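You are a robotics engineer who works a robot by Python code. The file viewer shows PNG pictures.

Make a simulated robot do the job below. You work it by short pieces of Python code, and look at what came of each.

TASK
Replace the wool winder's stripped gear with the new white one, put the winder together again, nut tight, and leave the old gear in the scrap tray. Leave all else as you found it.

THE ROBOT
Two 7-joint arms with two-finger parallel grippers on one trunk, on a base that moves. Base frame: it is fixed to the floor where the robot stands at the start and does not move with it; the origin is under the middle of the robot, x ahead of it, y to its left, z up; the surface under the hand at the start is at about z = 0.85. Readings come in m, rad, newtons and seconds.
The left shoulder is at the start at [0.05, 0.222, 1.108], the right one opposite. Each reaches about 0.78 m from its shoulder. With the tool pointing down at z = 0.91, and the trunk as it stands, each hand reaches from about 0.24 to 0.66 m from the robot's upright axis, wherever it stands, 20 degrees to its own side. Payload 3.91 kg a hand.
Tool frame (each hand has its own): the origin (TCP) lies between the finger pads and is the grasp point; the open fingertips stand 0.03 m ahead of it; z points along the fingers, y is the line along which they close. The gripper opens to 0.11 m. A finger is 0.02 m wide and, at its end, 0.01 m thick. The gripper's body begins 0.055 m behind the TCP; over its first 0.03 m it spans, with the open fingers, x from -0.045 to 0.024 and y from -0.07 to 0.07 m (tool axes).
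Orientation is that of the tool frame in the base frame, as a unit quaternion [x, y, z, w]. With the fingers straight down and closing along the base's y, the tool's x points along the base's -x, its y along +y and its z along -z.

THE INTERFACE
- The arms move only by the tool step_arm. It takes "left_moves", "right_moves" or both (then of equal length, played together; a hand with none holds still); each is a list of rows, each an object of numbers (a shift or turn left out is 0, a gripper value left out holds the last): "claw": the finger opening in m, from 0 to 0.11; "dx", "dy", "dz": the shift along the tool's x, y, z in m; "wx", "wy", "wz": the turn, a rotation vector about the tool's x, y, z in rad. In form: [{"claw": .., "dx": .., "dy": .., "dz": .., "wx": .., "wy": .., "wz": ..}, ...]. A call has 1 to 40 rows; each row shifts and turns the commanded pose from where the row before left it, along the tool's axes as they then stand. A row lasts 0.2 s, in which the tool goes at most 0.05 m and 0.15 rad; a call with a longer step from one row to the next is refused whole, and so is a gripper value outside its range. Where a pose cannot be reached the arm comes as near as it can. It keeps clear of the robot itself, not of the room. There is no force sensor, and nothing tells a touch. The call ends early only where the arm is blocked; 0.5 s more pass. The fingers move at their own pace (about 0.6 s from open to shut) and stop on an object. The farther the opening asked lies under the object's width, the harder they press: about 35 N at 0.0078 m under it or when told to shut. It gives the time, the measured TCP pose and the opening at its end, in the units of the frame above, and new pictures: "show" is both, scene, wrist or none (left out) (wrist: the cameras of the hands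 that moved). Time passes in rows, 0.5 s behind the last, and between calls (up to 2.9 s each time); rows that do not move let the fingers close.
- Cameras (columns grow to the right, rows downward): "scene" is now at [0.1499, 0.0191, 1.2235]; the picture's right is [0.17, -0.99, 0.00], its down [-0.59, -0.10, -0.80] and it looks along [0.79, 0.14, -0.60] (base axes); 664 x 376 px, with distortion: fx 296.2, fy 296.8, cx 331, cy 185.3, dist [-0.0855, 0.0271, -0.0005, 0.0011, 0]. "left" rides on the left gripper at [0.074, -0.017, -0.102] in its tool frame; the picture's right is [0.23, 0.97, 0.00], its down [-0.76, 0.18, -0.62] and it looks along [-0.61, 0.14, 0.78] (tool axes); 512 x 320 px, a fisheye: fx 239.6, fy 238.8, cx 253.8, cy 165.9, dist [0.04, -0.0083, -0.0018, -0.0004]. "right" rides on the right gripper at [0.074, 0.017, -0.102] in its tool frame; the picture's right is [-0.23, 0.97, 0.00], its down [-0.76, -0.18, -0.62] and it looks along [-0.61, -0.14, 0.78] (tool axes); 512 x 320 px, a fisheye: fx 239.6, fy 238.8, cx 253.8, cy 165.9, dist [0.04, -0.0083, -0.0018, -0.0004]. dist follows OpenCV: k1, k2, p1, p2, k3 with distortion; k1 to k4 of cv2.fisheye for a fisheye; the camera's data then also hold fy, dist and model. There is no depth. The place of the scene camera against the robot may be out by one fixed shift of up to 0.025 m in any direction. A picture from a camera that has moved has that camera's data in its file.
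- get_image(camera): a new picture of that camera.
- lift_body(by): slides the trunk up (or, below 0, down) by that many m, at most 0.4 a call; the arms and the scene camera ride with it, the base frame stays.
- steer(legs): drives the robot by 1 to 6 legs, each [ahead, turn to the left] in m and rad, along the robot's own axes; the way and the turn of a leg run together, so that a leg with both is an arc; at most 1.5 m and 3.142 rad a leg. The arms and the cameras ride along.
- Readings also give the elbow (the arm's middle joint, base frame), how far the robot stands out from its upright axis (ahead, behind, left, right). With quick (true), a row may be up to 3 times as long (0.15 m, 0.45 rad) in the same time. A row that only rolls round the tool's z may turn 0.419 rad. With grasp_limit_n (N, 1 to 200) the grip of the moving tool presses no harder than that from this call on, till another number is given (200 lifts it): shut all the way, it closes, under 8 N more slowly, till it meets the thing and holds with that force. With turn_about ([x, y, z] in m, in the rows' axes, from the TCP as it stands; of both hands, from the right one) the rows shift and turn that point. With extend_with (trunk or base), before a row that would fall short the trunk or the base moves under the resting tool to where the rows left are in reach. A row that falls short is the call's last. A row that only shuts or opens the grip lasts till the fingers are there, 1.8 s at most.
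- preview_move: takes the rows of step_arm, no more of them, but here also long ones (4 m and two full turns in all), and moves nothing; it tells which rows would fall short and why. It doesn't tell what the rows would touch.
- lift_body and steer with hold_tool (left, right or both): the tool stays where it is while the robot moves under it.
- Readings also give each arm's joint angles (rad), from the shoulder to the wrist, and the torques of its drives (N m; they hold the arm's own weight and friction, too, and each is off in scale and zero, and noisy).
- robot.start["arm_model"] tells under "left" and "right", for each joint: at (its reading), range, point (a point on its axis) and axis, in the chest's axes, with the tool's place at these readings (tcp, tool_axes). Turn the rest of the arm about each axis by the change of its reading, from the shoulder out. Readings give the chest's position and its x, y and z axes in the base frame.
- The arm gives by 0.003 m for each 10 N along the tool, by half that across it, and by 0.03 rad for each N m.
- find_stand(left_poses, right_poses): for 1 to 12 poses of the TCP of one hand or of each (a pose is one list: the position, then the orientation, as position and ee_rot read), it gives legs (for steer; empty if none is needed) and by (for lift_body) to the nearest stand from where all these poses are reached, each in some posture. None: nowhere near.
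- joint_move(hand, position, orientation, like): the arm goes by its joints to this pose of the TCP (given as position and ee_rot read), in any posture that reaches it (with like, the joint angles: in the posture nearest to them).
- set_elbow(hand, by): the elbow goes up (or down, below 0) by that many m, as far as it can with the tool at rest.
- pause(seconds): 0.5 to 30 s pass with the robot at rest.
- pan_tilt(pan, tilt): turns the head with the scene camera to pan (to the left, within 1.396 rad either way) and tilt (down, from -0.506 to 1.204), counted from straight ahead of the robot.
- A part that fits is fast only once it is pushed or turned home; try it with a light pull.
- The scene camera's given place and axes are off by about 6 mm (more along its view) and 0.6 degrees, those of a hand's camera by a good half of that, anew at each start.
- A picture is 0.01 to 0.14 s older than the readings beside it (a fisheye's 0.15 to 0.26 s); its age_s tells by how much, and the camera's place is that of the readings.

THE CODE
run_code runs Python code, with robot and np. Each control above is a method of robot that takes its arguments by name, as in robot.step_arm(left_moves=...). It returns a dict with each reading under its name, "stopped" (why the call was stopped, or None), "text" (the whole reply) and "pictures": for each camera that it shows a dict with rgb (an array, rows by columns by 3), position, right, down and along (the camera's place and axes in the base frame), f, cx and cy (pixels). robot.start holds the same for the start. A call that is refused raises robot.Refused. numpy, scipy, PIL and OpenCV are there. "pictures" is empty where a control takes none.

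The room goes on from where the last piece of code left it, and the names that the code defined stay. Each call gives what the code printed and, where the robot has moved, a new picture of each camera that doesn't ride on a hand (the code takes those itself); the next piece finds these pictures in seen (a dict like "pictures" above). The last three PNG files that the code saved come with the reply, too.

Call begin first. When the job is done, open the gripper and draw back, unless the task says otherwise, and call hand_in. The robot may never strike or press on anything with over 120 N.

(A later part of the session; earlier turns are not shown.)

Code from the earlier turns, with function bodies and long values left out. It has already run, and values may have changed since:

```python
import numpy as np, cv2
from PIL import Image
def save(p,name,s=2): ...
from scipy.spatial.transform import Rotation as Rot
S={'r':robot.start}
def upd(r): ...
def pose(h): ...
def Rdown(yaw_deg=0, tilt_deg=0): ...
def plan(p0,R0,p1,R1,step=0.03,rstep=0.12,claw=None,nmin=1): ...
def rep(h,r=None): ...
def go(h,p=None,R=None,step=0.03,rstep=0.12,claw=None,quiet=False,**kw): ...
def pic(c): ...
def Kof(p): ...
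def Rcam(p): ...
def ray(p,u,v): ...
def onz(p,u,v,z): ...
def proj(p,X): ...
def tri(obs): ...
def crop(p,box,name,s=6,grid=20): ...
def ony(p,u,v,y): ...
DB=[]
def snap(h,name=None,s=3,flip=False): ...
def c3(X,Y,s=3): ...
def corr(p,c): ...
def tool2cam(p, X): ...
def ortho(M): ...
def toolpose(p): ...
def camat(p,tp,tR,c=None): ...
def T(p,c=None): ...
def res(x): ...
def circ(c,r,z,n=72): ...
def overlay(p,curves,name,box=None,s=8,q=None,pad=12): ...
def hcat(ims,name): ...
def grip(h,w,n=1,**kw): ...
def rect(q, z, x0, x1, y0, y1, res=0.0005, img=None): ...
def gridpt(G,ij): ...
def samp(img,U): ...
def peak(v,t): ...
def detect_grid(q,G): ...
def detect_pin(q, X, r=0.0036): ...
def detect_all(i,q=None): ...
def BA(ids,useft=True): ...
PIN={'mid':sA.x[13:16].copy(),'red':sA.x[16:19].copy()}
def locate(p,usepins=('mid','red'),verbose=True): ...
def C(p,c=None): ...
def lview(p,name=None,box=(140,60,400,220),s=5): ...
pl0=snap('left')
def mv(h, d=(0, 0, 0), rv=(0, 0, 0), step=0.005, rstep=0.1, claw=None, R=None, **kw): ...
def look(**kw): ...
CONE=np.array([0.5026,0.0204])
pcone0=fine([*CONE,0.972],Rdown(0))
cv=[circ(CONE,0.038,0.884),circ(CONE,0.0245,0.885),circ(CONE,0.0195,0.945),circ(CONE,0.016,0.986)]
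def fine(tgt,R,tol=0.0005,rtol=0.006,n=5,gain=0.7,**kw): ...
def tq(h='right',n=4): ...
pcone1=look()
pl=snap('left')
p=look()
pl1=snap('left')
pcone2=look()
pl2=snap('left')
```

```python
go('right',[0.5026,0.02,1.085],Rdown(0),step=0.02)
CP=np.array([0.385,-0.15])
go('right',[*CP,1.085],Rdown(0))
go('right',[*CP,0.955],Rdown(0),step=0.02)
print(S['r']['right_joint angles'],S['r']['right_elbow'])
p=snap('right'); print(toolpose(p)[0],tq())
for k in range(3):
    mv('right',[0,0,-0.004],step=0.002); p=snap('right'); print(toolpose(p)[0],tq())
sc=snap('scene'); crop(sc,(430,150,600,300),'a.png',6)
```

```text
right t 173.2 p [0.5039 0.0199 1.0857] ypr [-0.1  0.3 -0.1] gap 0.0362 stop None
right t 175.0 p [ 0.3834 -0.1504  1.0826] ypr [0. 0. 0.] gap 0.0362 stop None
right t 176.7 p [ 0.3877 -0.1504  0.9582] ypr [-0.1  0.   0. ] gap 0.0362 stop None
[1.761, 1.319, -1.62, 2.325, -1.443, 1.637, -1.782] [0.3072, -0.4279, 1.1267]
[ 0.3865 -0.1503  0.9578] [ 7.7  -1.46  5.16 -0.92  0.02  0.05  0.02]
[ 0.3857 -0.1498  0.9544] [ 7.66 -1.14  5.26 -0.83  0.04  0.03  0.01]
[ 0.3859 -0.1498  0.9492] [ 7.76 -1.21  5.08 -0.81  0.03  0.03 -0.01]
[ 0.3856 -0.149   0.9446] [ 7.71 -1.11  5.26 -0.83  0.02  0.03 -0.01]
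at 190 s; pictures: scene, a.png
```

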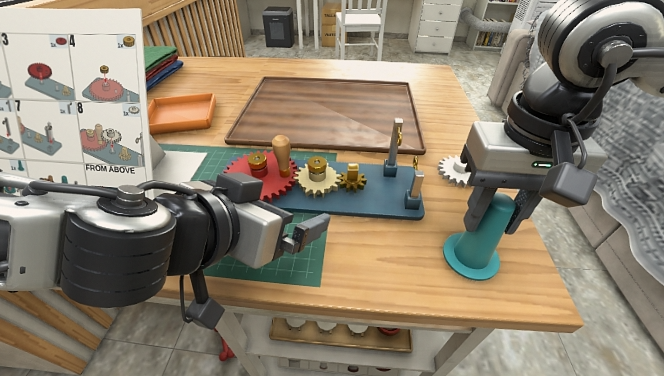

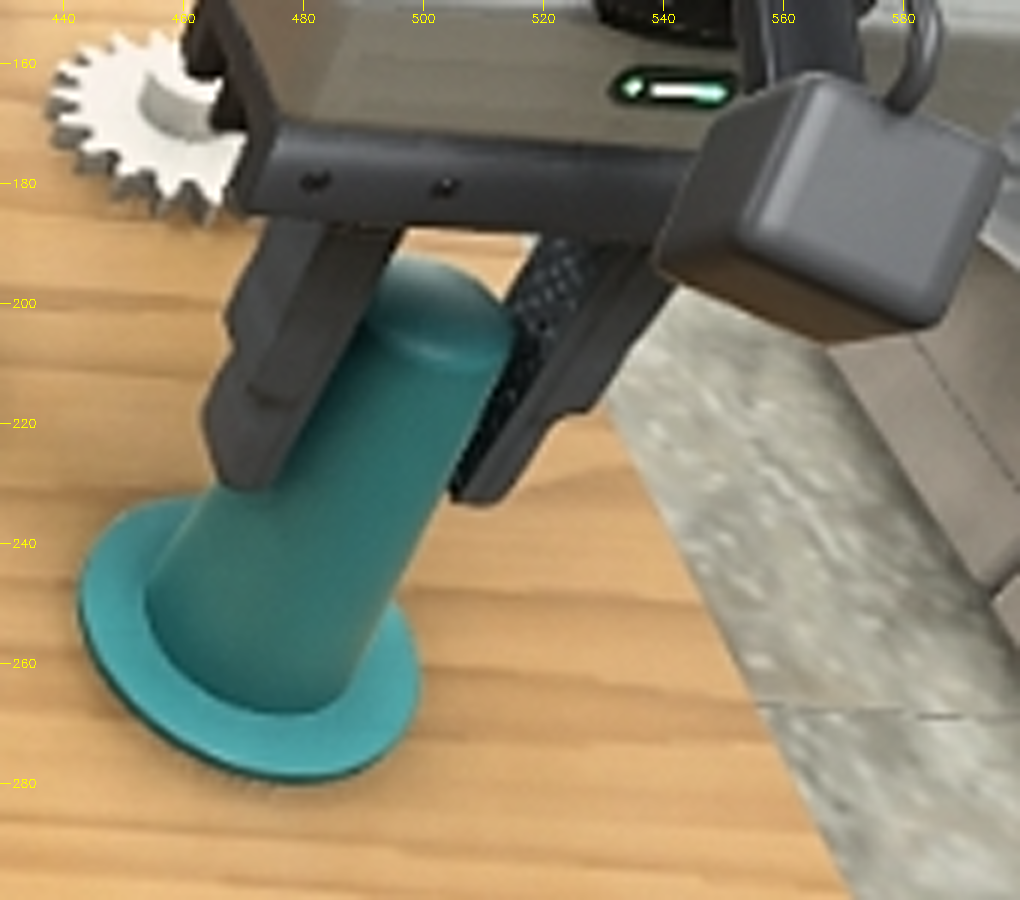

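```python
def jac(h):
    m=robot.start['arm_model'][h]; q=np.array(S['r'][h+'_joint angles']); pts=np.array(m['point'],float); ax=np.array(m['axis'],float); tcp=np.array(m['tcp'],float)
    for i in range(7):
        R=Rot.from_rotvec(ax[i]*(q[i]-m['at'][i])); o=pts[i].copy()
        pts[i+1:]=R.apply(pts[i+1:]-o)+o if i<6 else pts[i+1:]
        if i<6: ax[i+1:]=R.apply(ax[i+1:])
        tcp=R.apply(tcp-o)+o
    A=np.array(S['r']['chest axes']).T
    J=np.vstack([A@np.cross(ax,tcp-pts).T,A@ax.T]); return J, A@tcp+S['r']['chest position']
SIG=np.array([0.2,0.2,0.15,0.1,0.04,0.04,0.02])
def force(t0,h='right',n=4,t=None):
    t=tq(h,n) if t is None else t; J,_=jac(h)
    A=np.vstack([J.T/SIG[:,None],np.diag([.1,.1,.02,3,3,0.5])]); w=np.linalg.lstsq(A,np.r_[-(t-t0)/SIG,np.zeros(6)],rcond=None)[0]
    return w.round(2)   # wrench on the tool
print(jac('right')[1],pose('right')[0])
t0=tq(n=6)
for k in range(5):
    mv('right',[0,0,-0.0015],step=0.0015); p=snap('right'); w=force(t0); print(toolpose(p)[0],w)
    if w[2]>2.0: break
```

```text
[ 0.3854 -0.1498  0.9442] [ 0.3855 -0.1495  0.9442]
[ 0.3859 -0.1498  0.9432] [ 0.42  0.27  0.3  -0.04  0.09  0.03]
[ 0.3851 -0.1499  0.9424] [ 0.42  0.54  1.09 -0.1   0.15 -0.02]
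[ 0.3854 -0.1499  0.9434] [-0.44  1.09  5.81 -0.27  0.05 -0.02]
at 202 s; pictures: scene
```

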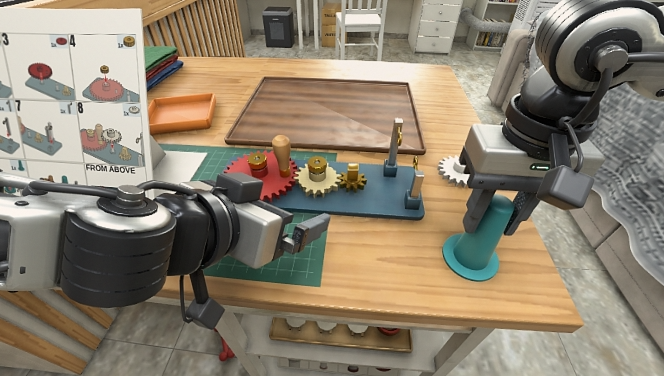

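```python
mv('right',[0,0,0.001]); pcone3=snap('right'); CONE_SET=toolpose(pcone3); print(CONE_SET[0],CONE_SET[1].as_quat())
grip('right',0.062); pcone4=snap('right')
go('right',[*CP,1.03],Rdown(0),step=0.02)
go('right',[0.5026,0.05,1.03],Rdown(0))
go('right',[0.5026,0.0768,1.0],Rdown(0),claw=0.05)
ptop0=look()
hcat([overlay(x,[np.zeros((1,3))],None,box=(170,20,340,210),s=4) for x in (pcone3,pcone4)],'b.png')
im=rect(C(ptop0),0.876,0.44,0.57,-0.02,0.14,0.00015)[0]; Image.fromarray(im).save('a.png')
```

```text
[ 0.3854 -0.1498  0.9434] [-0.0005  1.     -0.0004  0.0004]
right t 203.5 p [ 0.3854 -0.1491  0.9421] ypr [0.  0.  0.2] gap 0.0623 stop None
right t 205.4 p [ 0.3842 -0.1508  1.0285] ypr [ 0.  -0.1  0. ] gap 0.0623 stop None
right t 207.5 p [0.503  0.0509 1.029 ] ypr [ 0.   0.  -0.1] gap 0.0623 stop None
right t 208.4 p [0.5038 0.0765 1.0018] ypr [-0.1 -0.  -0.1] gap 0.0503 stop None
loc 63 [0.5032 0.0766 1.002 ] [-0.08 -0.05 -0.16] D [0.0003 0.0001 0.    ] n 18 ['mid', 'red'] rms 0.44
at 209 s; pictures: scene, b.png, a.png
```

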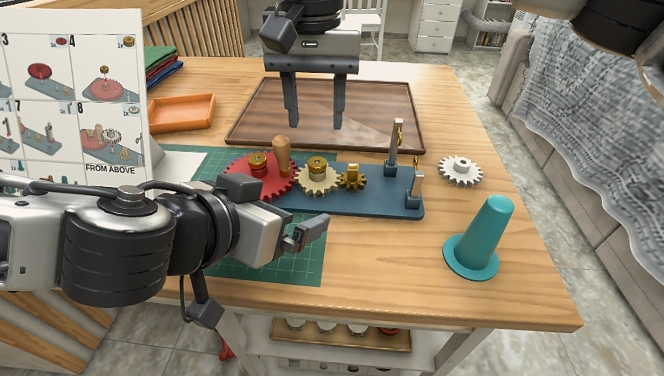

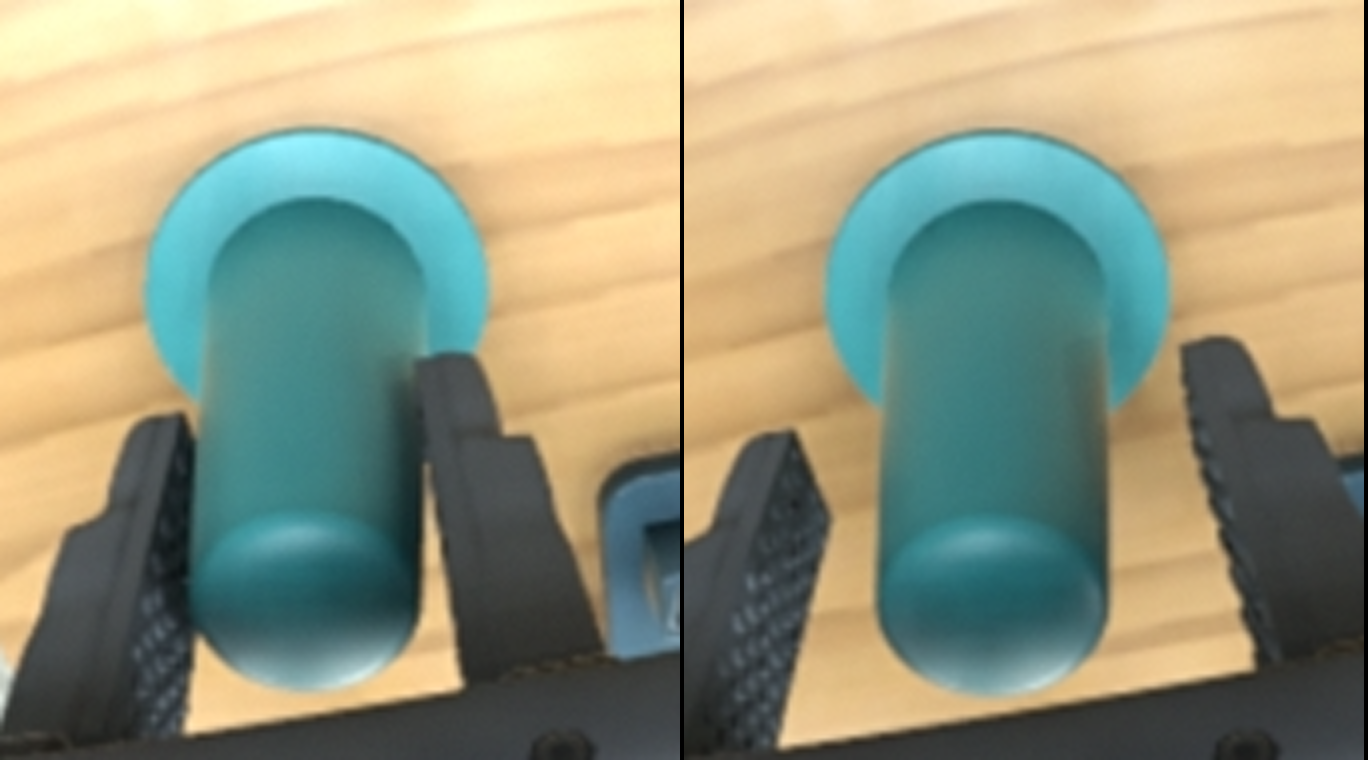

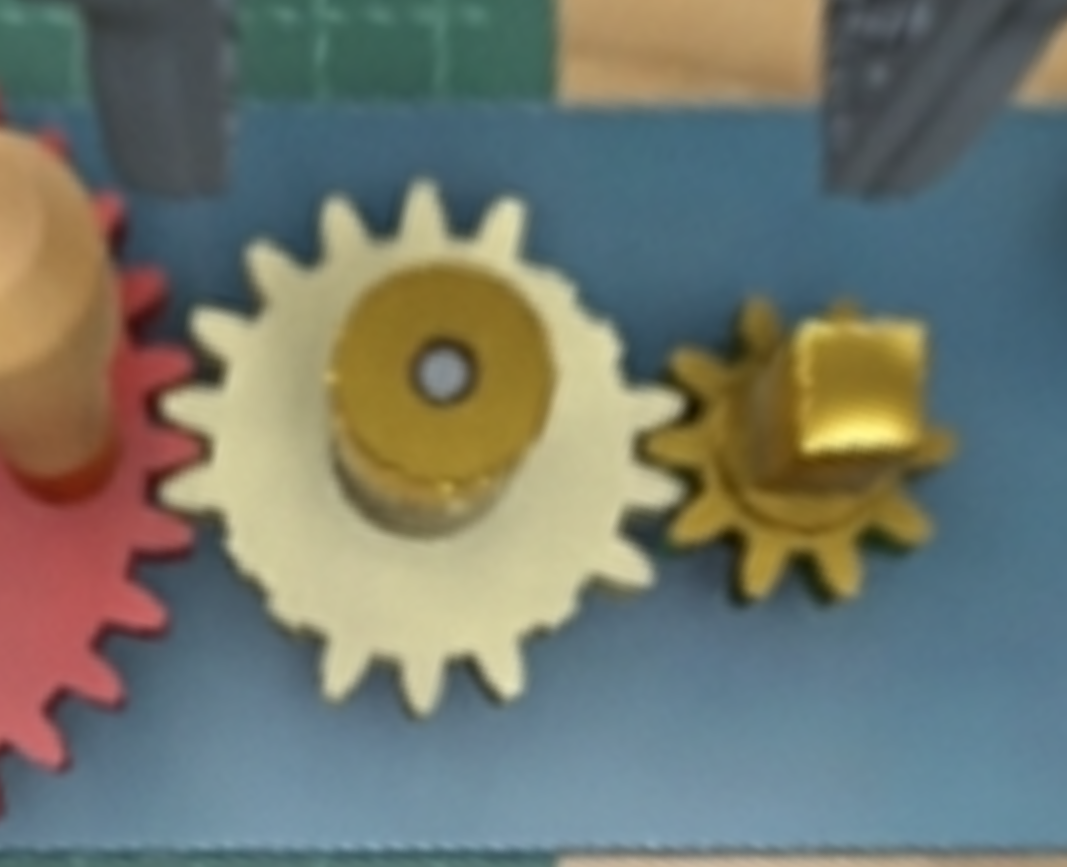

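```python
def onx(q,u,v,x):
    o,d=ray(q,u,v); return o+d*(x-o[0])/d[0]
q=T(pcone3)
for X,Y in [(420,360),(478,357),(497,435),(530,437),(565,540),(603,650),(466,685)]:
    print(onx(q,170+(X+.5)/4-.5,20+(Y+.5)/4-.5,0.0096))
pl=snap('left')
# left camera pose from the grid and the nut
HANDLE=tri([(C(DB[22]),305.5,79),(C(DB[28]),235.5,32),(C(DB[33]),245,134)]); print(HANDLE)
cv=[circ([0.5025,0.1295],0.013,0.94),circ([0.5025,0.1295],0.008,0.95),circ(PIN['mid'],0.039,0.94),circ(PIN['mid'],0.014,0.9064),circ(PIN['mid'],0.014,0.897)]
hcat([overlay(p,cv,None,s=5) for p in (DB[28],ptop0)],'a.png')
```

```text
[0.0096 0.0201 0.0282]
[0.0096 0.029  0.0253]
[0.0096 0.0284 0.0012]
[ 0.0096  0.0326 -0.0009]
[ 0.0096  0.0326 -0.0239]
[ 0.0096  0.0329 -0.0422]
[ 0.0096  0.019  -0.0436]
(array([0.5032, 0.1304, 0.9307]), [0.0018, 0.0008, 0.0015])
at 209 s; pictures: scene, a.png
```

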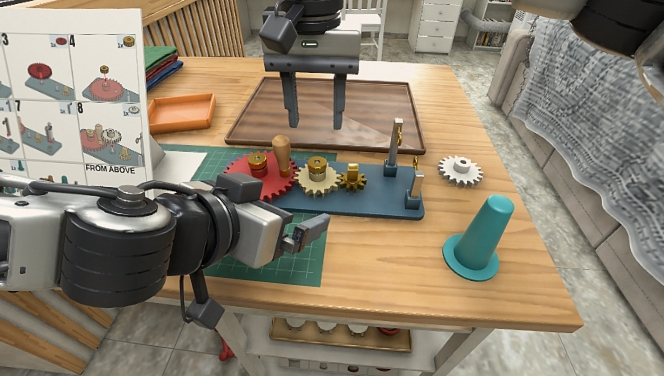

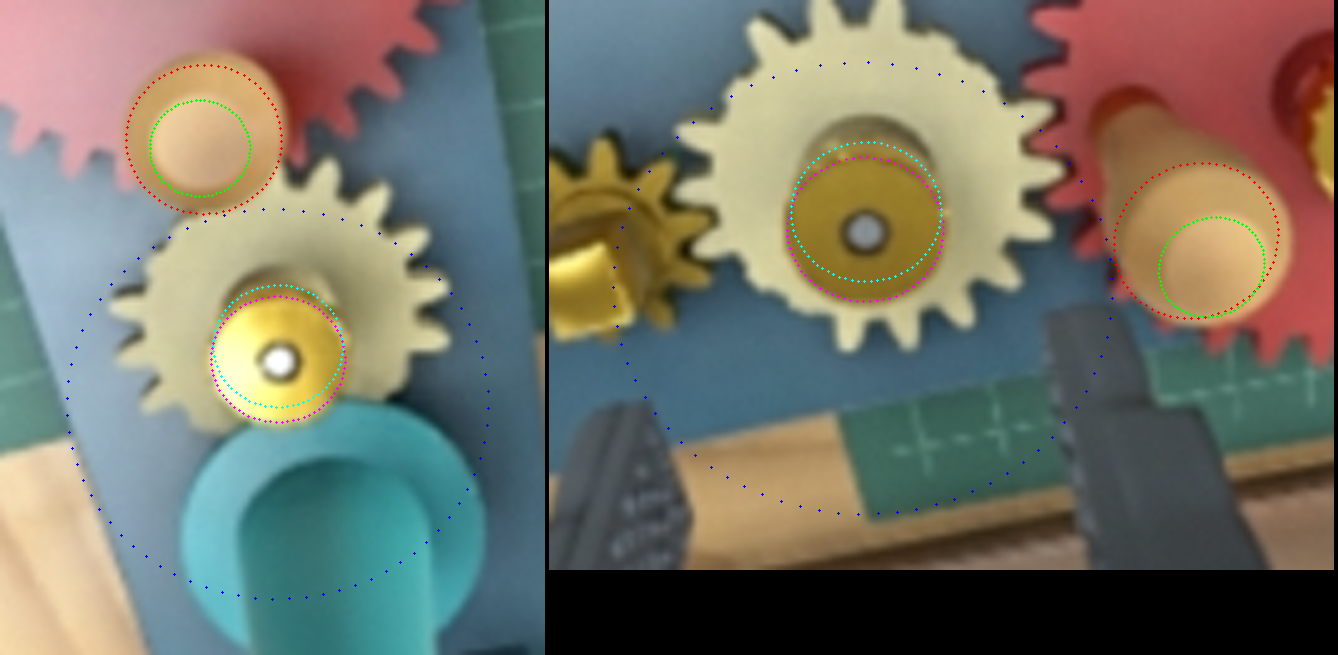

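```python
def roll(h,ang_deg,dz=0.0,rstep=0.3,claw=None,**kw):
    # ang: counter-clockwise seen from above; dz: up
    a=np.radians(ang_deg); n=int(max(1,np.ceil(abs(a)/(rstep if dz==0 else min(rstep,0.14)))))
    rows=[dict(wz=float(-a/n),dz=float(-dz/n)) if dz else dict(wz=float(-a/n)) for _ in range(n)]
    if claw is not None:
        for r_ in rows: r_['claw']=claw
    for i in range(0,n,40):
        r=upd(robot.step_arm(**{h+'_moves':rows[i:i+40]},**kw))
        extra=[l for l in r['text'].split('\n') if 'short' in l or 'block' in l]
        if r['stopped'] or extra: print('STOP',r['stopped'],extra); break
    return r
NUT=PIN['mid'][:2].copy()
roll('right',-255,claw=0.04); print(S['r']['right_joint angles'],S['r'].get("right joints allow a turn about the tool's z of"))
go('right',[*NUT,0.945],Rdown(-255),step=0.015)
p=fine([*NUT,0.945],Rdown(-255))
mv('right',[0,0,-0.0205])
p=fine([*NUT,0.9245],Rdown(-255),n=3)
print(S['r']['right_joint angles'])
pl=snap('left'); hcat([lview(pl,None,(190,70,320,200),6),overlay(p,[circ(NUT,0.0145,0.9064)],None,box=(180,60,330,200),s=5)],'a.png')
```

```text
[2.012, 0.382, -1.962, 1.408, -1.131, 1.438, 2.576] [0.698, -5.585]
right t 214.0 p [0.5025 0.075  0.9459] ypr [105.   -0.1   0.1] gap 0.0404 stop None
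loc 65 [0.5009 0.0746 0.9452] [105.02  -0.14   0.03] D [-0.0005 -0.0004 -0.0006] n 26 [] rms 0.51
loc 66 [0.5029 0.0759 0.9454] [105.02  -0.12   0.07] D [-0.0004 -0.0008 -0.0011] n 29 [] rms 0.62
loc 67 [0.5018 0.0772 0.9443] [104.99  -0.13   0.09] D [-0.0001  0.0002 -0.0009] n 30 [] rms 0.52
loc 68 [0.5025 0.077  0.9447] [104.98  -0.17   0.09] D [-0.0003 -0.0004  0.0003] n 28 [] rms 0.56
loc 69 [0.5028 0.0772 0.9244] [105.04  -0.14   0.08] D [0.0003 0.0005 0.0001] n 25 ['mid'] rms 0.45
[1.887, 0.38, -2.019, 1.445, -1.225, 1.297, 2.608]
at 220 s; pictures: scene, a.png
```

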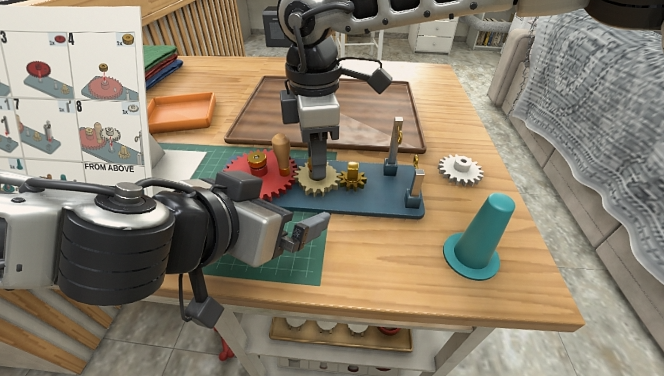

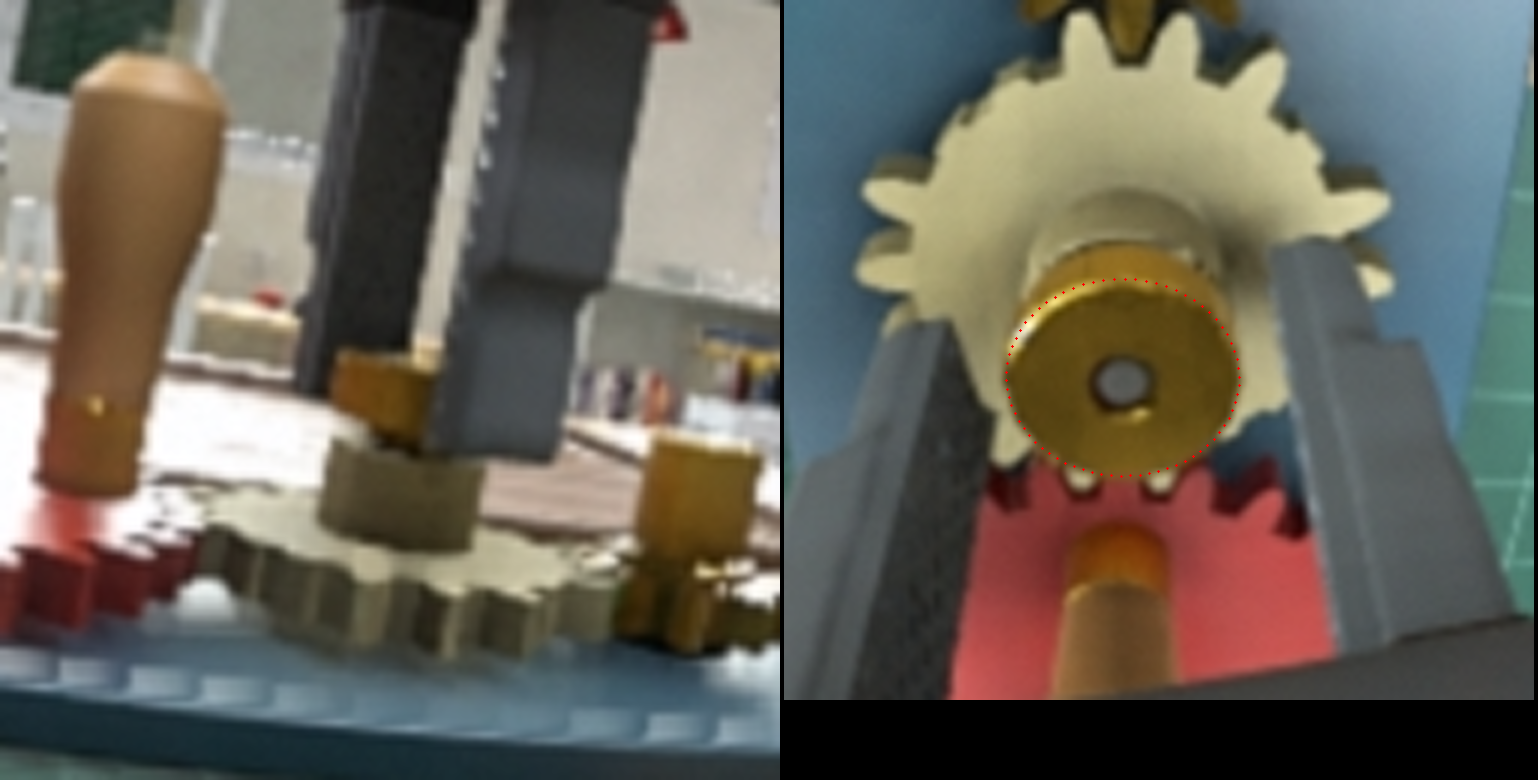

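```python
t0=tq(n=4)
grip('right',0.0,grasp_limit_n=35)
pn0=look(usepins=()); print(force(t0))
for k in range(4):
    roll('right',5,rstep=0.045); t=tq(n=2); print(S['r']['right_joint angles'][6],force(t0,t=t),t[6])
p=look(usepins=())
pl1=snap('left'); hcat([lview(x,None,(150,60,340,200),4) for x in (pl,pl1)],'a.png')
hcat([overlay(x,[circ(NUT,0.0145,0.9064),circ(NUT,0.04,0.876)],None,box=(180,60,330,200),s=5) for x in (pn0,p)],'b.png')
```

```text
right t 222.7 p [0.502  0.0772 0.9245] ypr [105.7  -0.3   0.1] gap 0.0272 stop None
loc 71 [0.5026 0.0771 0.9244] [105.51  -0.22   0.11] D [ 0.0008 -0.0003 -0.0001] n 28 [] rms 0.49
[-2.1  -0.67  0.4   0.09 -0.15 -0.  ]
2.531 [-0.25  0.41  0.   -0.09  0.04 -0.27] -0.27
2.438 [-1.62  1.1   3.18  0.3  -0.23 -0.22] -0.22
2.347 [-0.42  3.06  0.33  0.01 -0.11 -0.21] -0.21
2.265 [ 0.45  0.68  2.66 -0.11  0.11 -0.09] -0.09
loc 72 [0.5024 0.0771 0.9246] [125.    -0.17   0.18] D [ 0.0006 -0.0003 -0.0005] n 21 [] rms 0.32
at 233 s; pictures: scene, a.png, b.png
```

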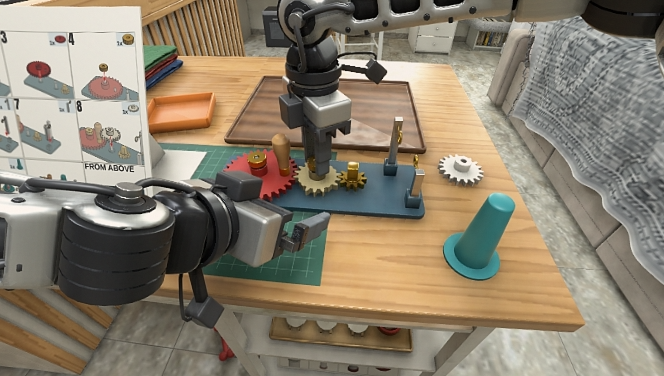

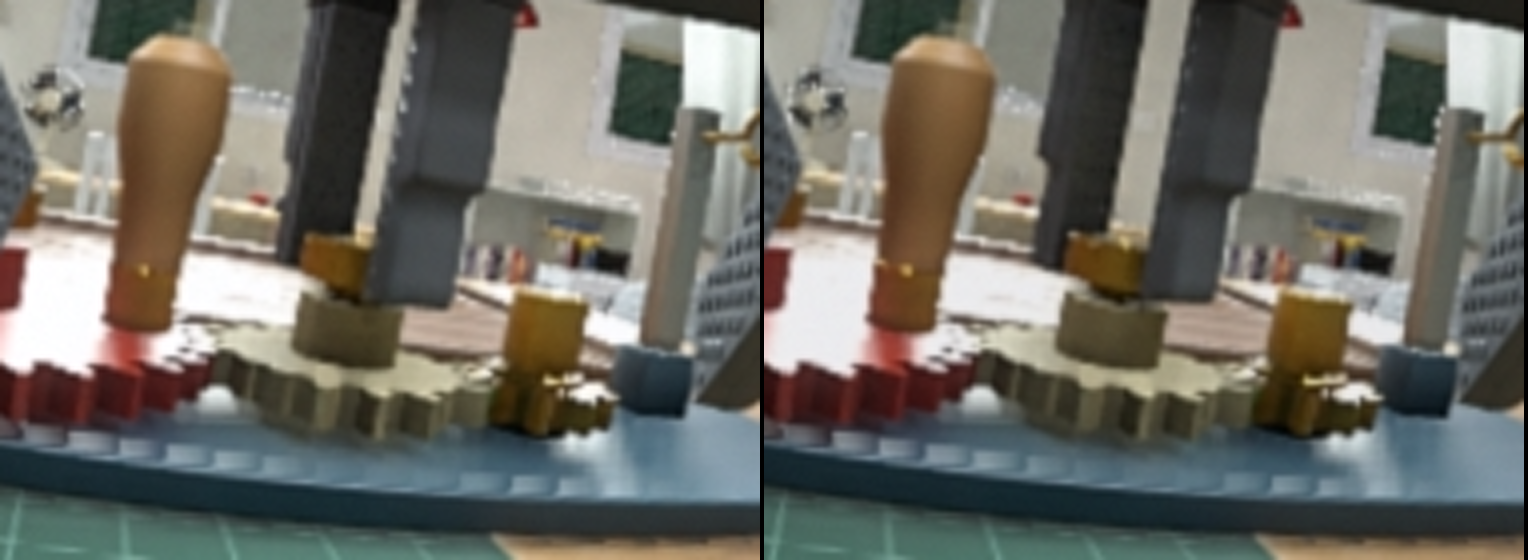

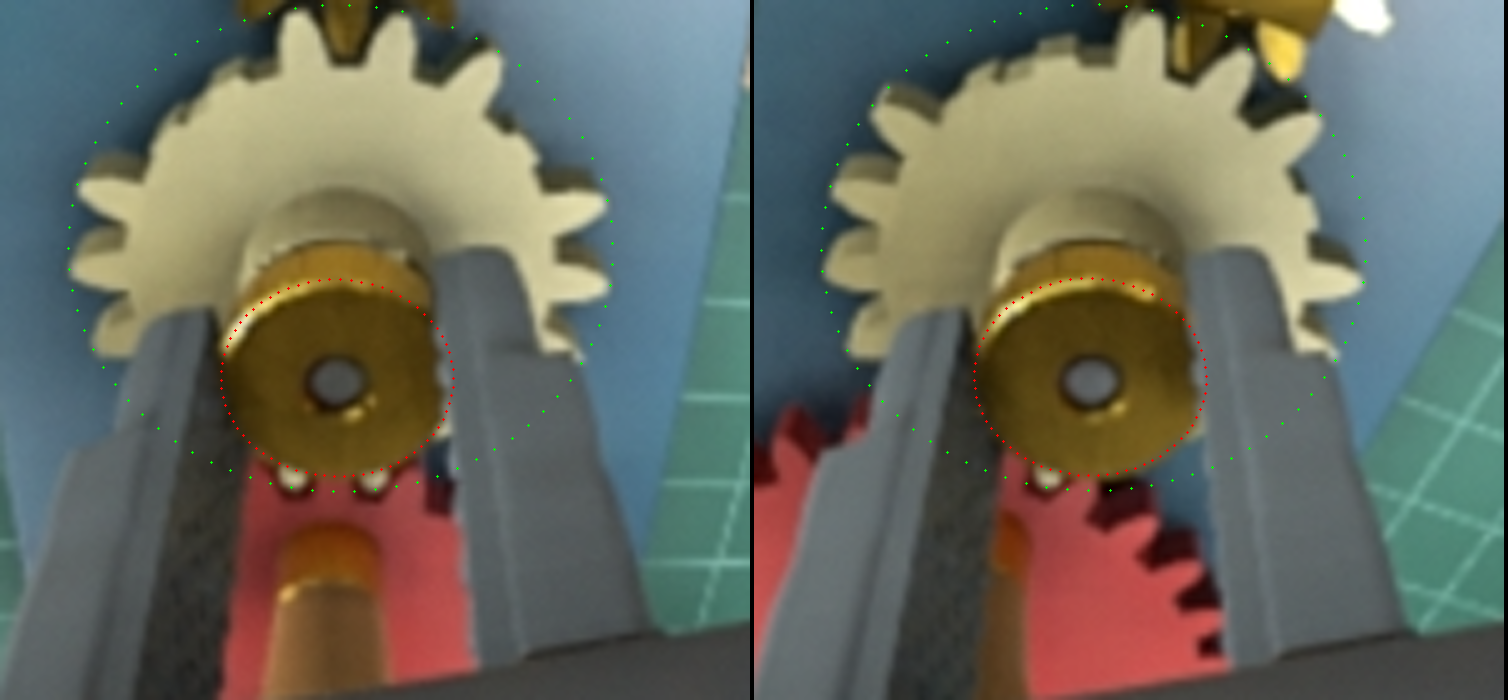

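```python
log=[]
for k in range(3):
    roll('right',95,dz=0.0004); t=tq(n=3); w=force(t0,t=t); p=look(usepins=()); print(S['r']['right_joint angles'][6],w,S['r']['right_finger_gap']); log.append(p)
pl1=snap('left'); hcat([lview(x,None,(190,70,320,200),6) for x in (pl0,pl1)],'a.png')
hcat([overlay(x,[circ(NUT,0.0145,0.9064),circ(NUT,0.04,0.876)],None,box=(200,90,300,180),s=5) for x in log],'b.png')
```

```text
loc 74 [0.5025 0.0763 0.9252] [-139.29   -0.24    0.09] D [-0.0001  0.0003 -0.0001] n 47 [] rms 0.46
0.618 [-1.1  -1.3   2.5  -0.4   0.53  0.03] 0.0272
loc 75 [0.503  0.0763 0.9254] [-44.5   -0.08  -0.09] D [-0.0005 -0.0001 -0.    ] n 15 [] rms 0.23
-1.025 [ 3.4   0.11  2.64 -0.59  0.69 -0.05] 0.0272
loc 76 [0.5031 0.0771 0.9257] [50.35  0.25 -0.08] D [ 0.0002 -0.     -0.0007] n 38 [] rms 0.27
-2.676 [ 4.99  2.71  2.64 -0.56  0.86 -0.03] 0.0272
at 248 s; pictures: scene, a.png, b.png
```

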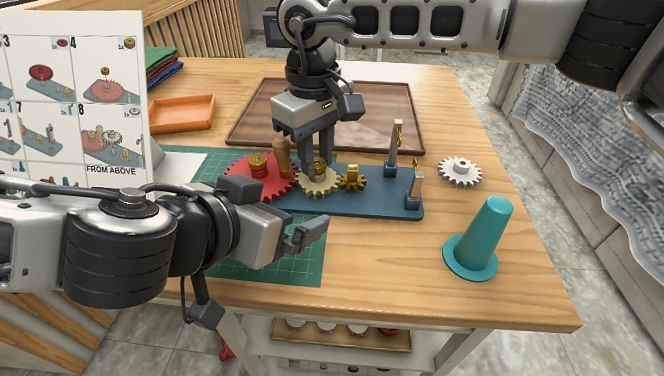

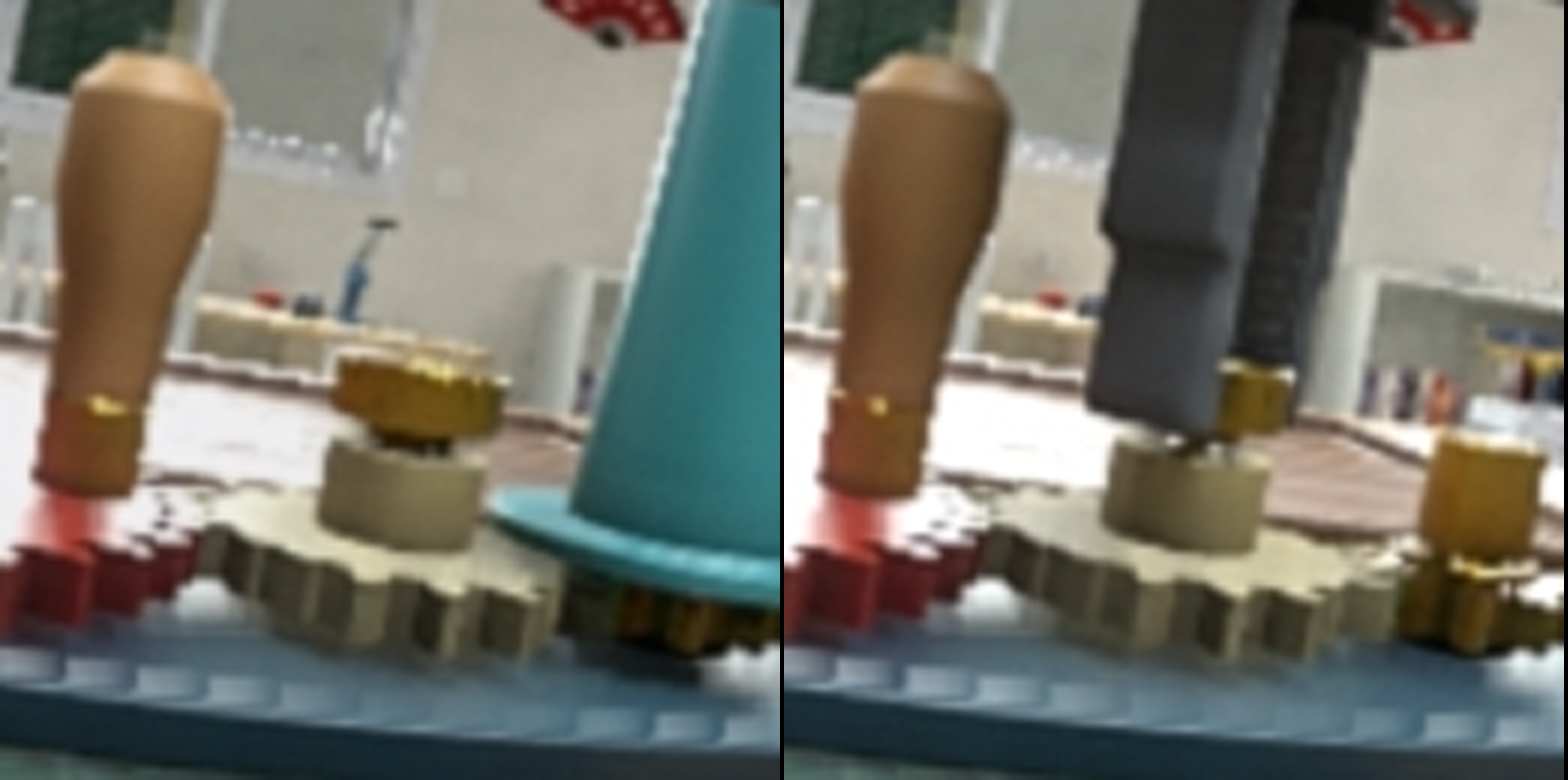

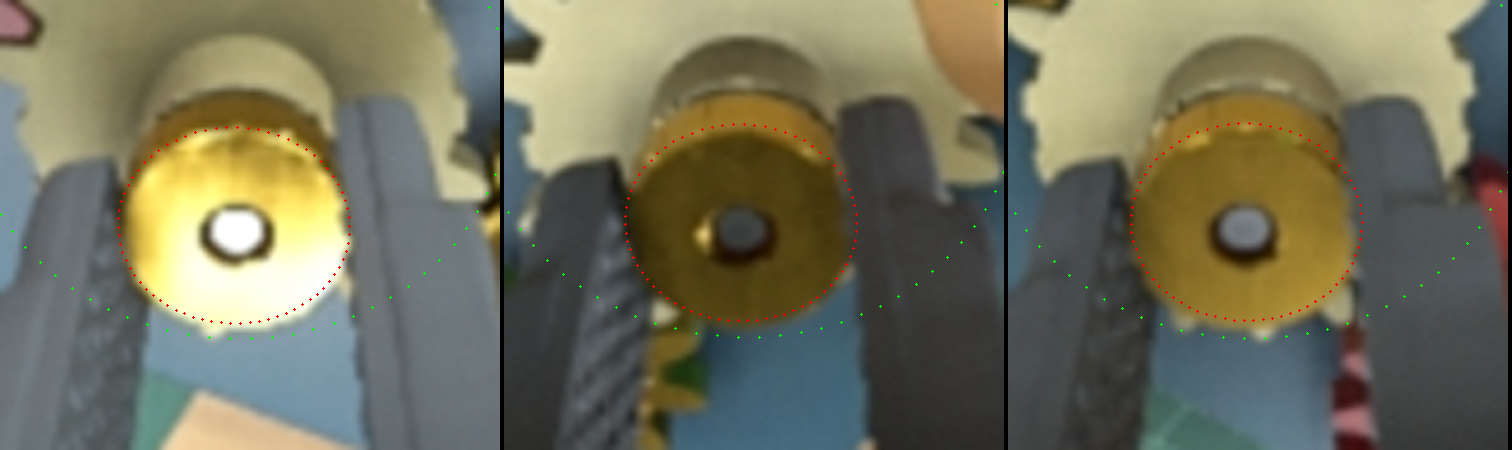

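```python
turned=305
def pulltest(dz=0.002):
    ta=tq(n=3); za=look(usepins=(),verbose=False)['lp'][2]
    mv('right',[0,0,dz],step=0.001); w=force(ta,n=3); zb=look(usepins=(),verbose=False)['lp'][2]
    print('pull: z',round(za,4),'->',round(zb,4),'F',w[:3]); return w[2],zb-za
f_,dz_=pulltest()
mv('right',[0,0,-0.002],step=0.001)
grip('right',0.035)
roll('right',-25); pa=look(usepins=()); pl1=snap('left')
roll('right',-25); pb=look(usepins=()); pl2=snap('left')
hcat([lview(x,None,(190,70,320,200),6) for x in (pl1,pl2)],'a.png')
```

```text
pull: z 0.9257 -> 0.9258 F [-0.85  0.73 -5.96]
right t 254.3 p [0.5038 0.0777 0.9242] ypr [50.3  0.2 -0.2] gap 0.0358 stop None
loc 80 [0.5031 0.077  0.9237] [25.36  0.26 -0.12] D [-0.     -0.0006 -0.0004] n 21 [] rms 0.3
loc 82 [0.5032 0.0771 0.9238] [ 0.42  0.33 -0.15] D [-0.0002 -0.0004  0.0003] n 18 [] rms 0.37
at 258 s; pictures: scene, a.png
```

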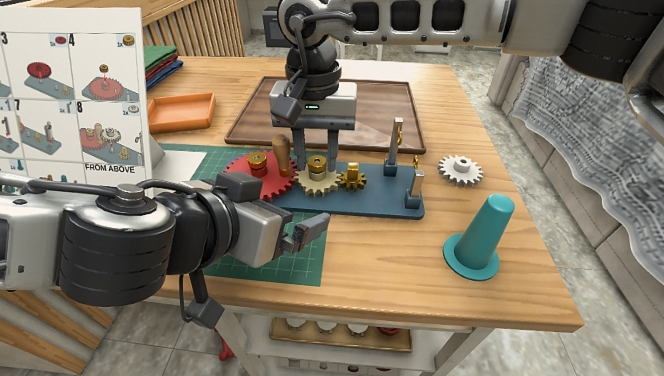

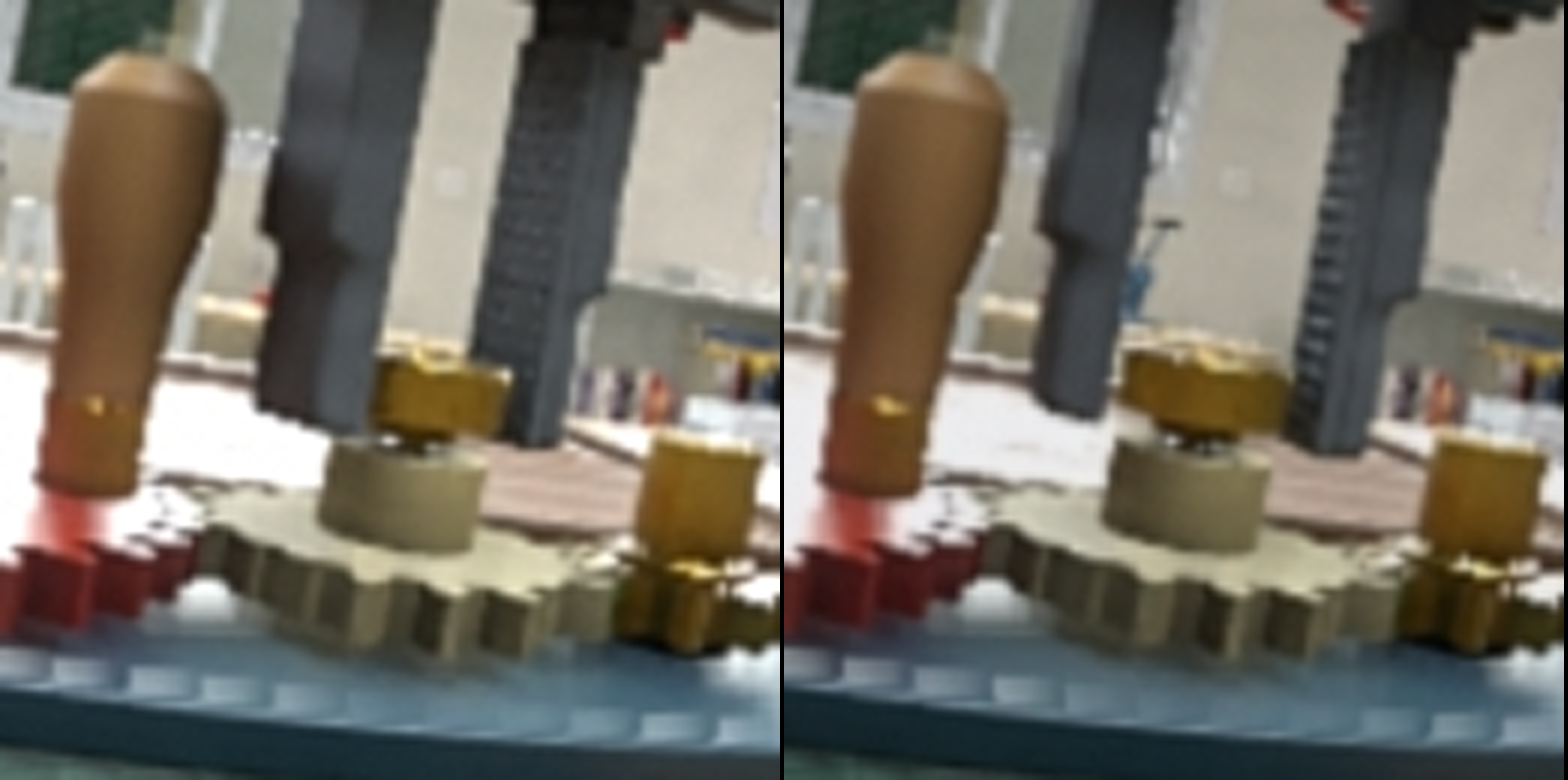

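```python
PITCH=0.0014
def yaw_now():
    return (pose('right')[1]*Rot.from_quat([0,1,0,0]).inv()).as_euler('ZYX',degrees=True)[0]
def stroke_off():
    global turned
    z=0.9244+turned/360*PITCH
    p=fine([*NUT,z],Rdown(-255),n=3,tol=0.0006,usepins=(),verbose=False); print('start',p['lp'])
    grip('right',0.0,grasp_limit_n=35)
    roll('right',305,dz=305/360*PITCH); turned+=305
    t=tq(n=2); print('turned',turned,'t7',t[6])
    return pulltest()
roll('right',-255)
for k in range(2):
    f_,dz_=stroke_off()
    if dz_>0.001: print('FREE?'); break
    mv('right',[0,0,-0.001],step=0.001); grip('right',0.035); roll('right',-305)
p=look(usepins=()); pl1=snap('left')
hcat([lview(pl1,None,(190,70,320,200),6),overlay(p,[circ(NUT,0.0145,0.9064)],None,box=(180,60,330,200),s=5)],'a.png')
```

```text
start [0.5026 0.0772 0.926 ]
right t 264.4 p [0.5028 0.0784 0.9273] ypr [105.3   0.    0.3] gap 0.0275 stop None
turned 610 t7 -0.06
pull: z 0.9271 -> 0.9272 F [-0.35 -1.71 -3.71]
right t 279.6 p [0.5032 0.0793 0.927 ] ypr [50.3  0.2  0.1] gap 0.0343 stop None
start [0.5031 0.0765 0.9265]
right t 285.9 p [0.503  0.0776 0.9253] ypr [105.   -0.2   0.1] gap 0.0277 stop None
turned 915 t7 -0.02
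pull: z 0.9277 -> 0.9278 F [-2.39 -1.64 -4.46]
right t 301.2 p [0.5032 0.0777 0.9277] ypr [50.2  0.   0. ] gap 0.035 stop None
loc 93 [0.5026 0.0766 0.9277] [105.17  -0.27   0.18] D [-0.0001 -0.0008  0.0001] n 25 [] rms 0.49
at 306 s; pictures: scene, a.png
```

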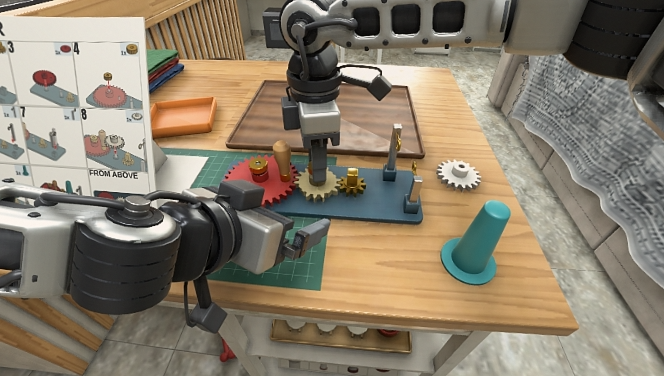

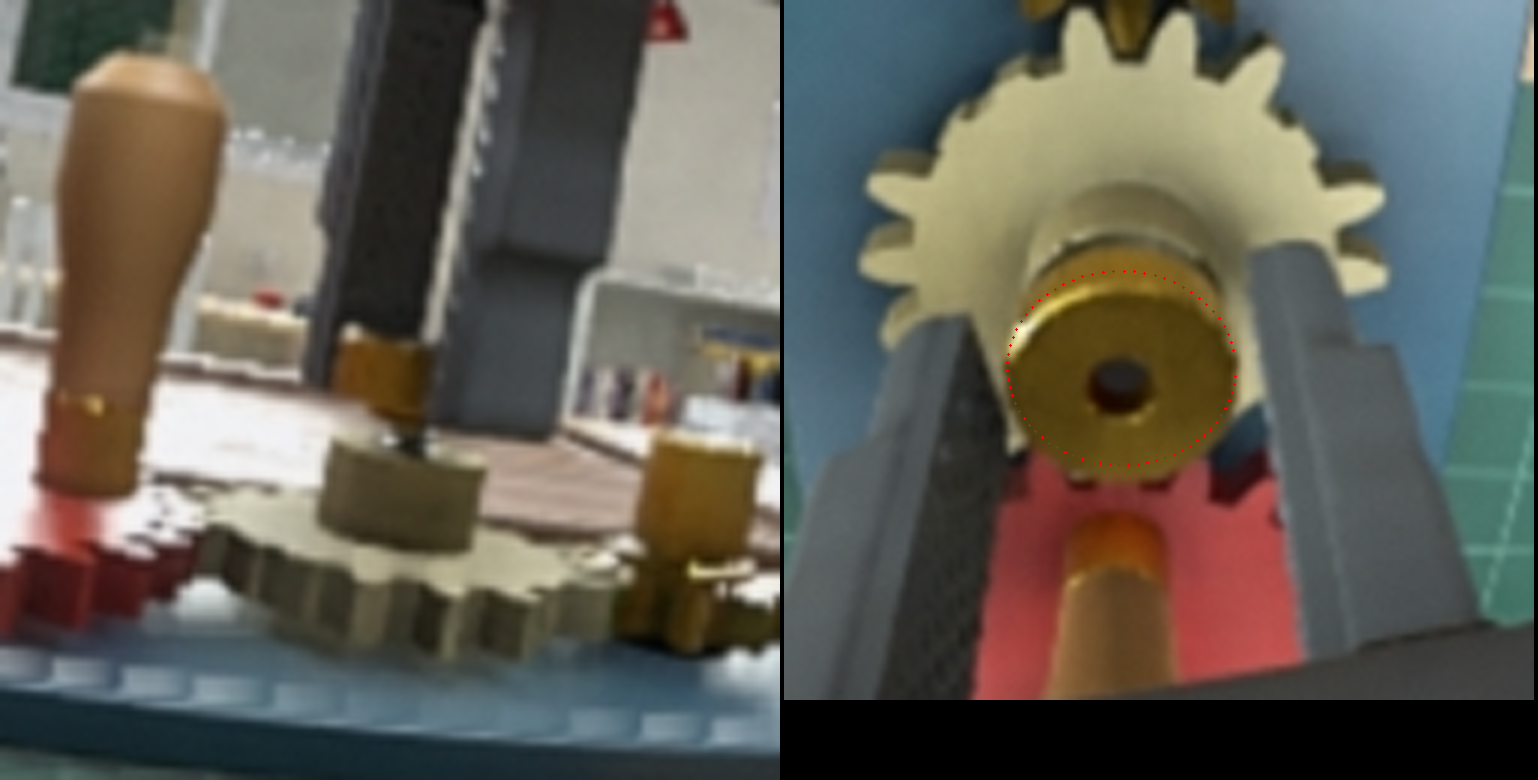

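```python
PITCH=0.0015
free=False
for k in range(3):
    f_,dz_=stroke_off()
    if dz_>0.0009: print('FREE?'); free=True; break
    mv('right',[0,0,-0.001],step=0.001); grip('right',0.035); roll('right',-305)
p=look(usepins=()); pl1=snap('left')
hcat([lview(pl1,None,(190,70,320,200),6),overlay(p,[circ(NUT,0.0145,0.9064)],None,box=(180,60,330,200),s=5)],'a.png')
```

```text
start [0.5023 0.0769 0.9287]
right t 309.0 p [0.5025 0.0776 0.9285] ypr [104.8   0.3  -0.4] gap 0.0279 stop None
turned 1220 t7 -0.0
pull: z 0.9298 -> 0.9298 F [-3.22 -0.95 -2.92]
right t 324.0 p [0.5032 0.0781 0.9308] ypr [50.  0.  0.] gap 0.0352 stop None
start [0.5024 0.077  0.9302]
right t 330.1 p [0.5023 0.0769 0.9306] ypr [105.1   0.   -0.2] gap 0.0281 stop None
turned 1525 t7 -0.01
pull: z 0.9309 -> 0.9323 F [-0.26 -0.97 -3.37]
FREE?
loc 104 [0.5028 0.0768 0.9323] [49.92 -0.04 -0.08] D [ 0.     -0.0001 -0.0003] n 37 [] rms 0.25
at 345 s; pictures: scene, a.png
```

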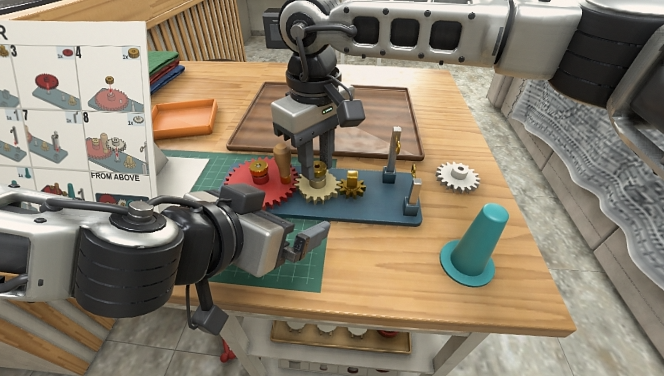

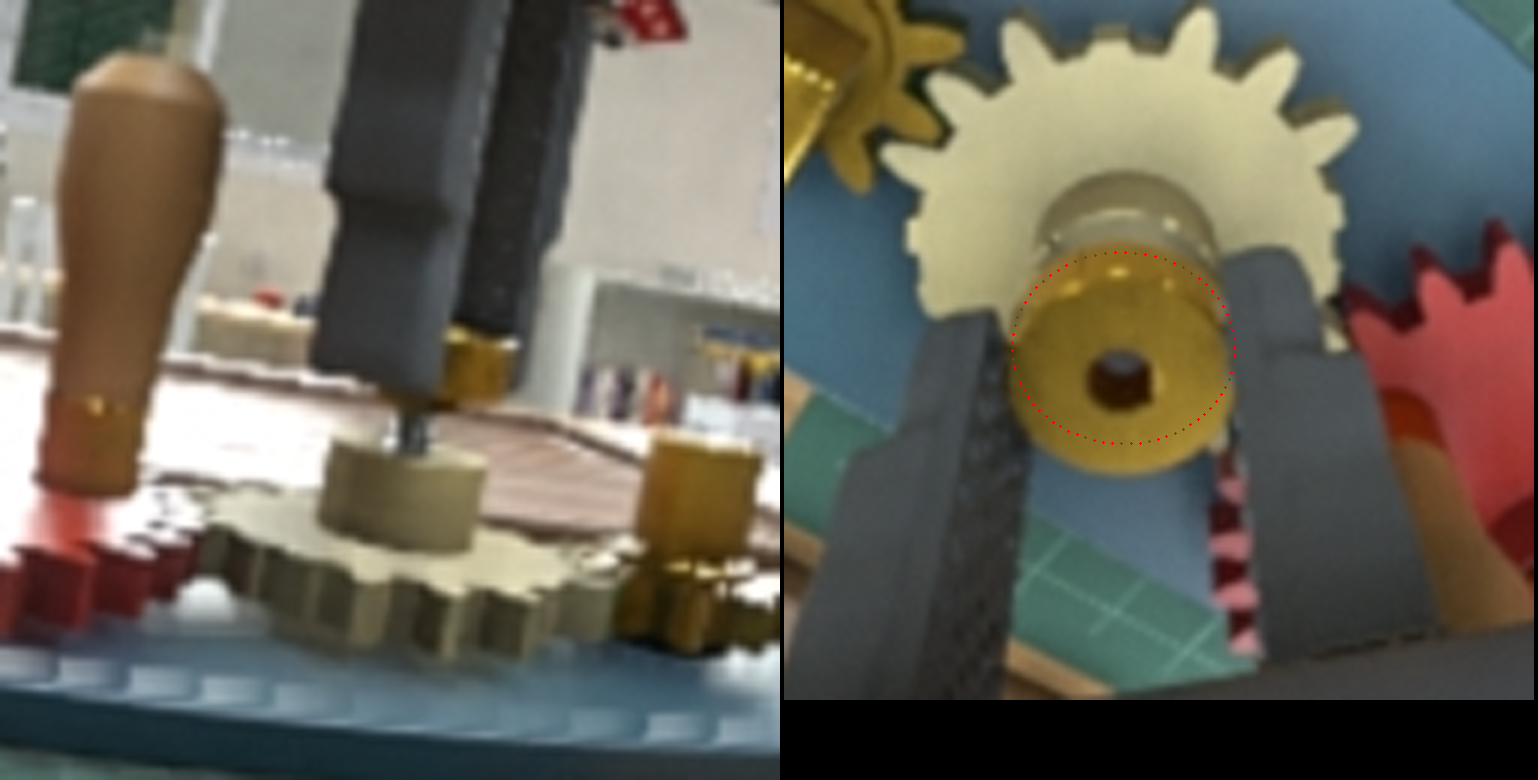

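```python
ta=tq(n=3); zp=p['lp'][2]
for k in range(4):
    mv('right',[0,0,0.003],step=0.0015); w=force(ta,n=2); p=look(usepins=(),verbose=False); print(p['lp'],w[:3])
    if p['lp'][2]-zp<0.0015: print('held'); break
    zp=p['lp'][2]
pl1=snap('left')
hcat([lview(pl1,None,(190,70,320,200),6),overlay(p,[circ(NUT,0.0145,0.9064)],None,box=(180,60,330,200),s=5)],'a.png')
```

```text
[0.5028 0.0768 0.936 ] [-0.64 -0.13  0.55]
[0.5028 0.0768 0.9383] [-1.54 -0.65  0.29]
[0.5027 0.0767 0.9408] [-0.87 -0.1   0.42]
[0.5028 0.0767 0.9435] [-1.85 -0.74  0.51]
at 357 s; pictures: scene, a.png
```

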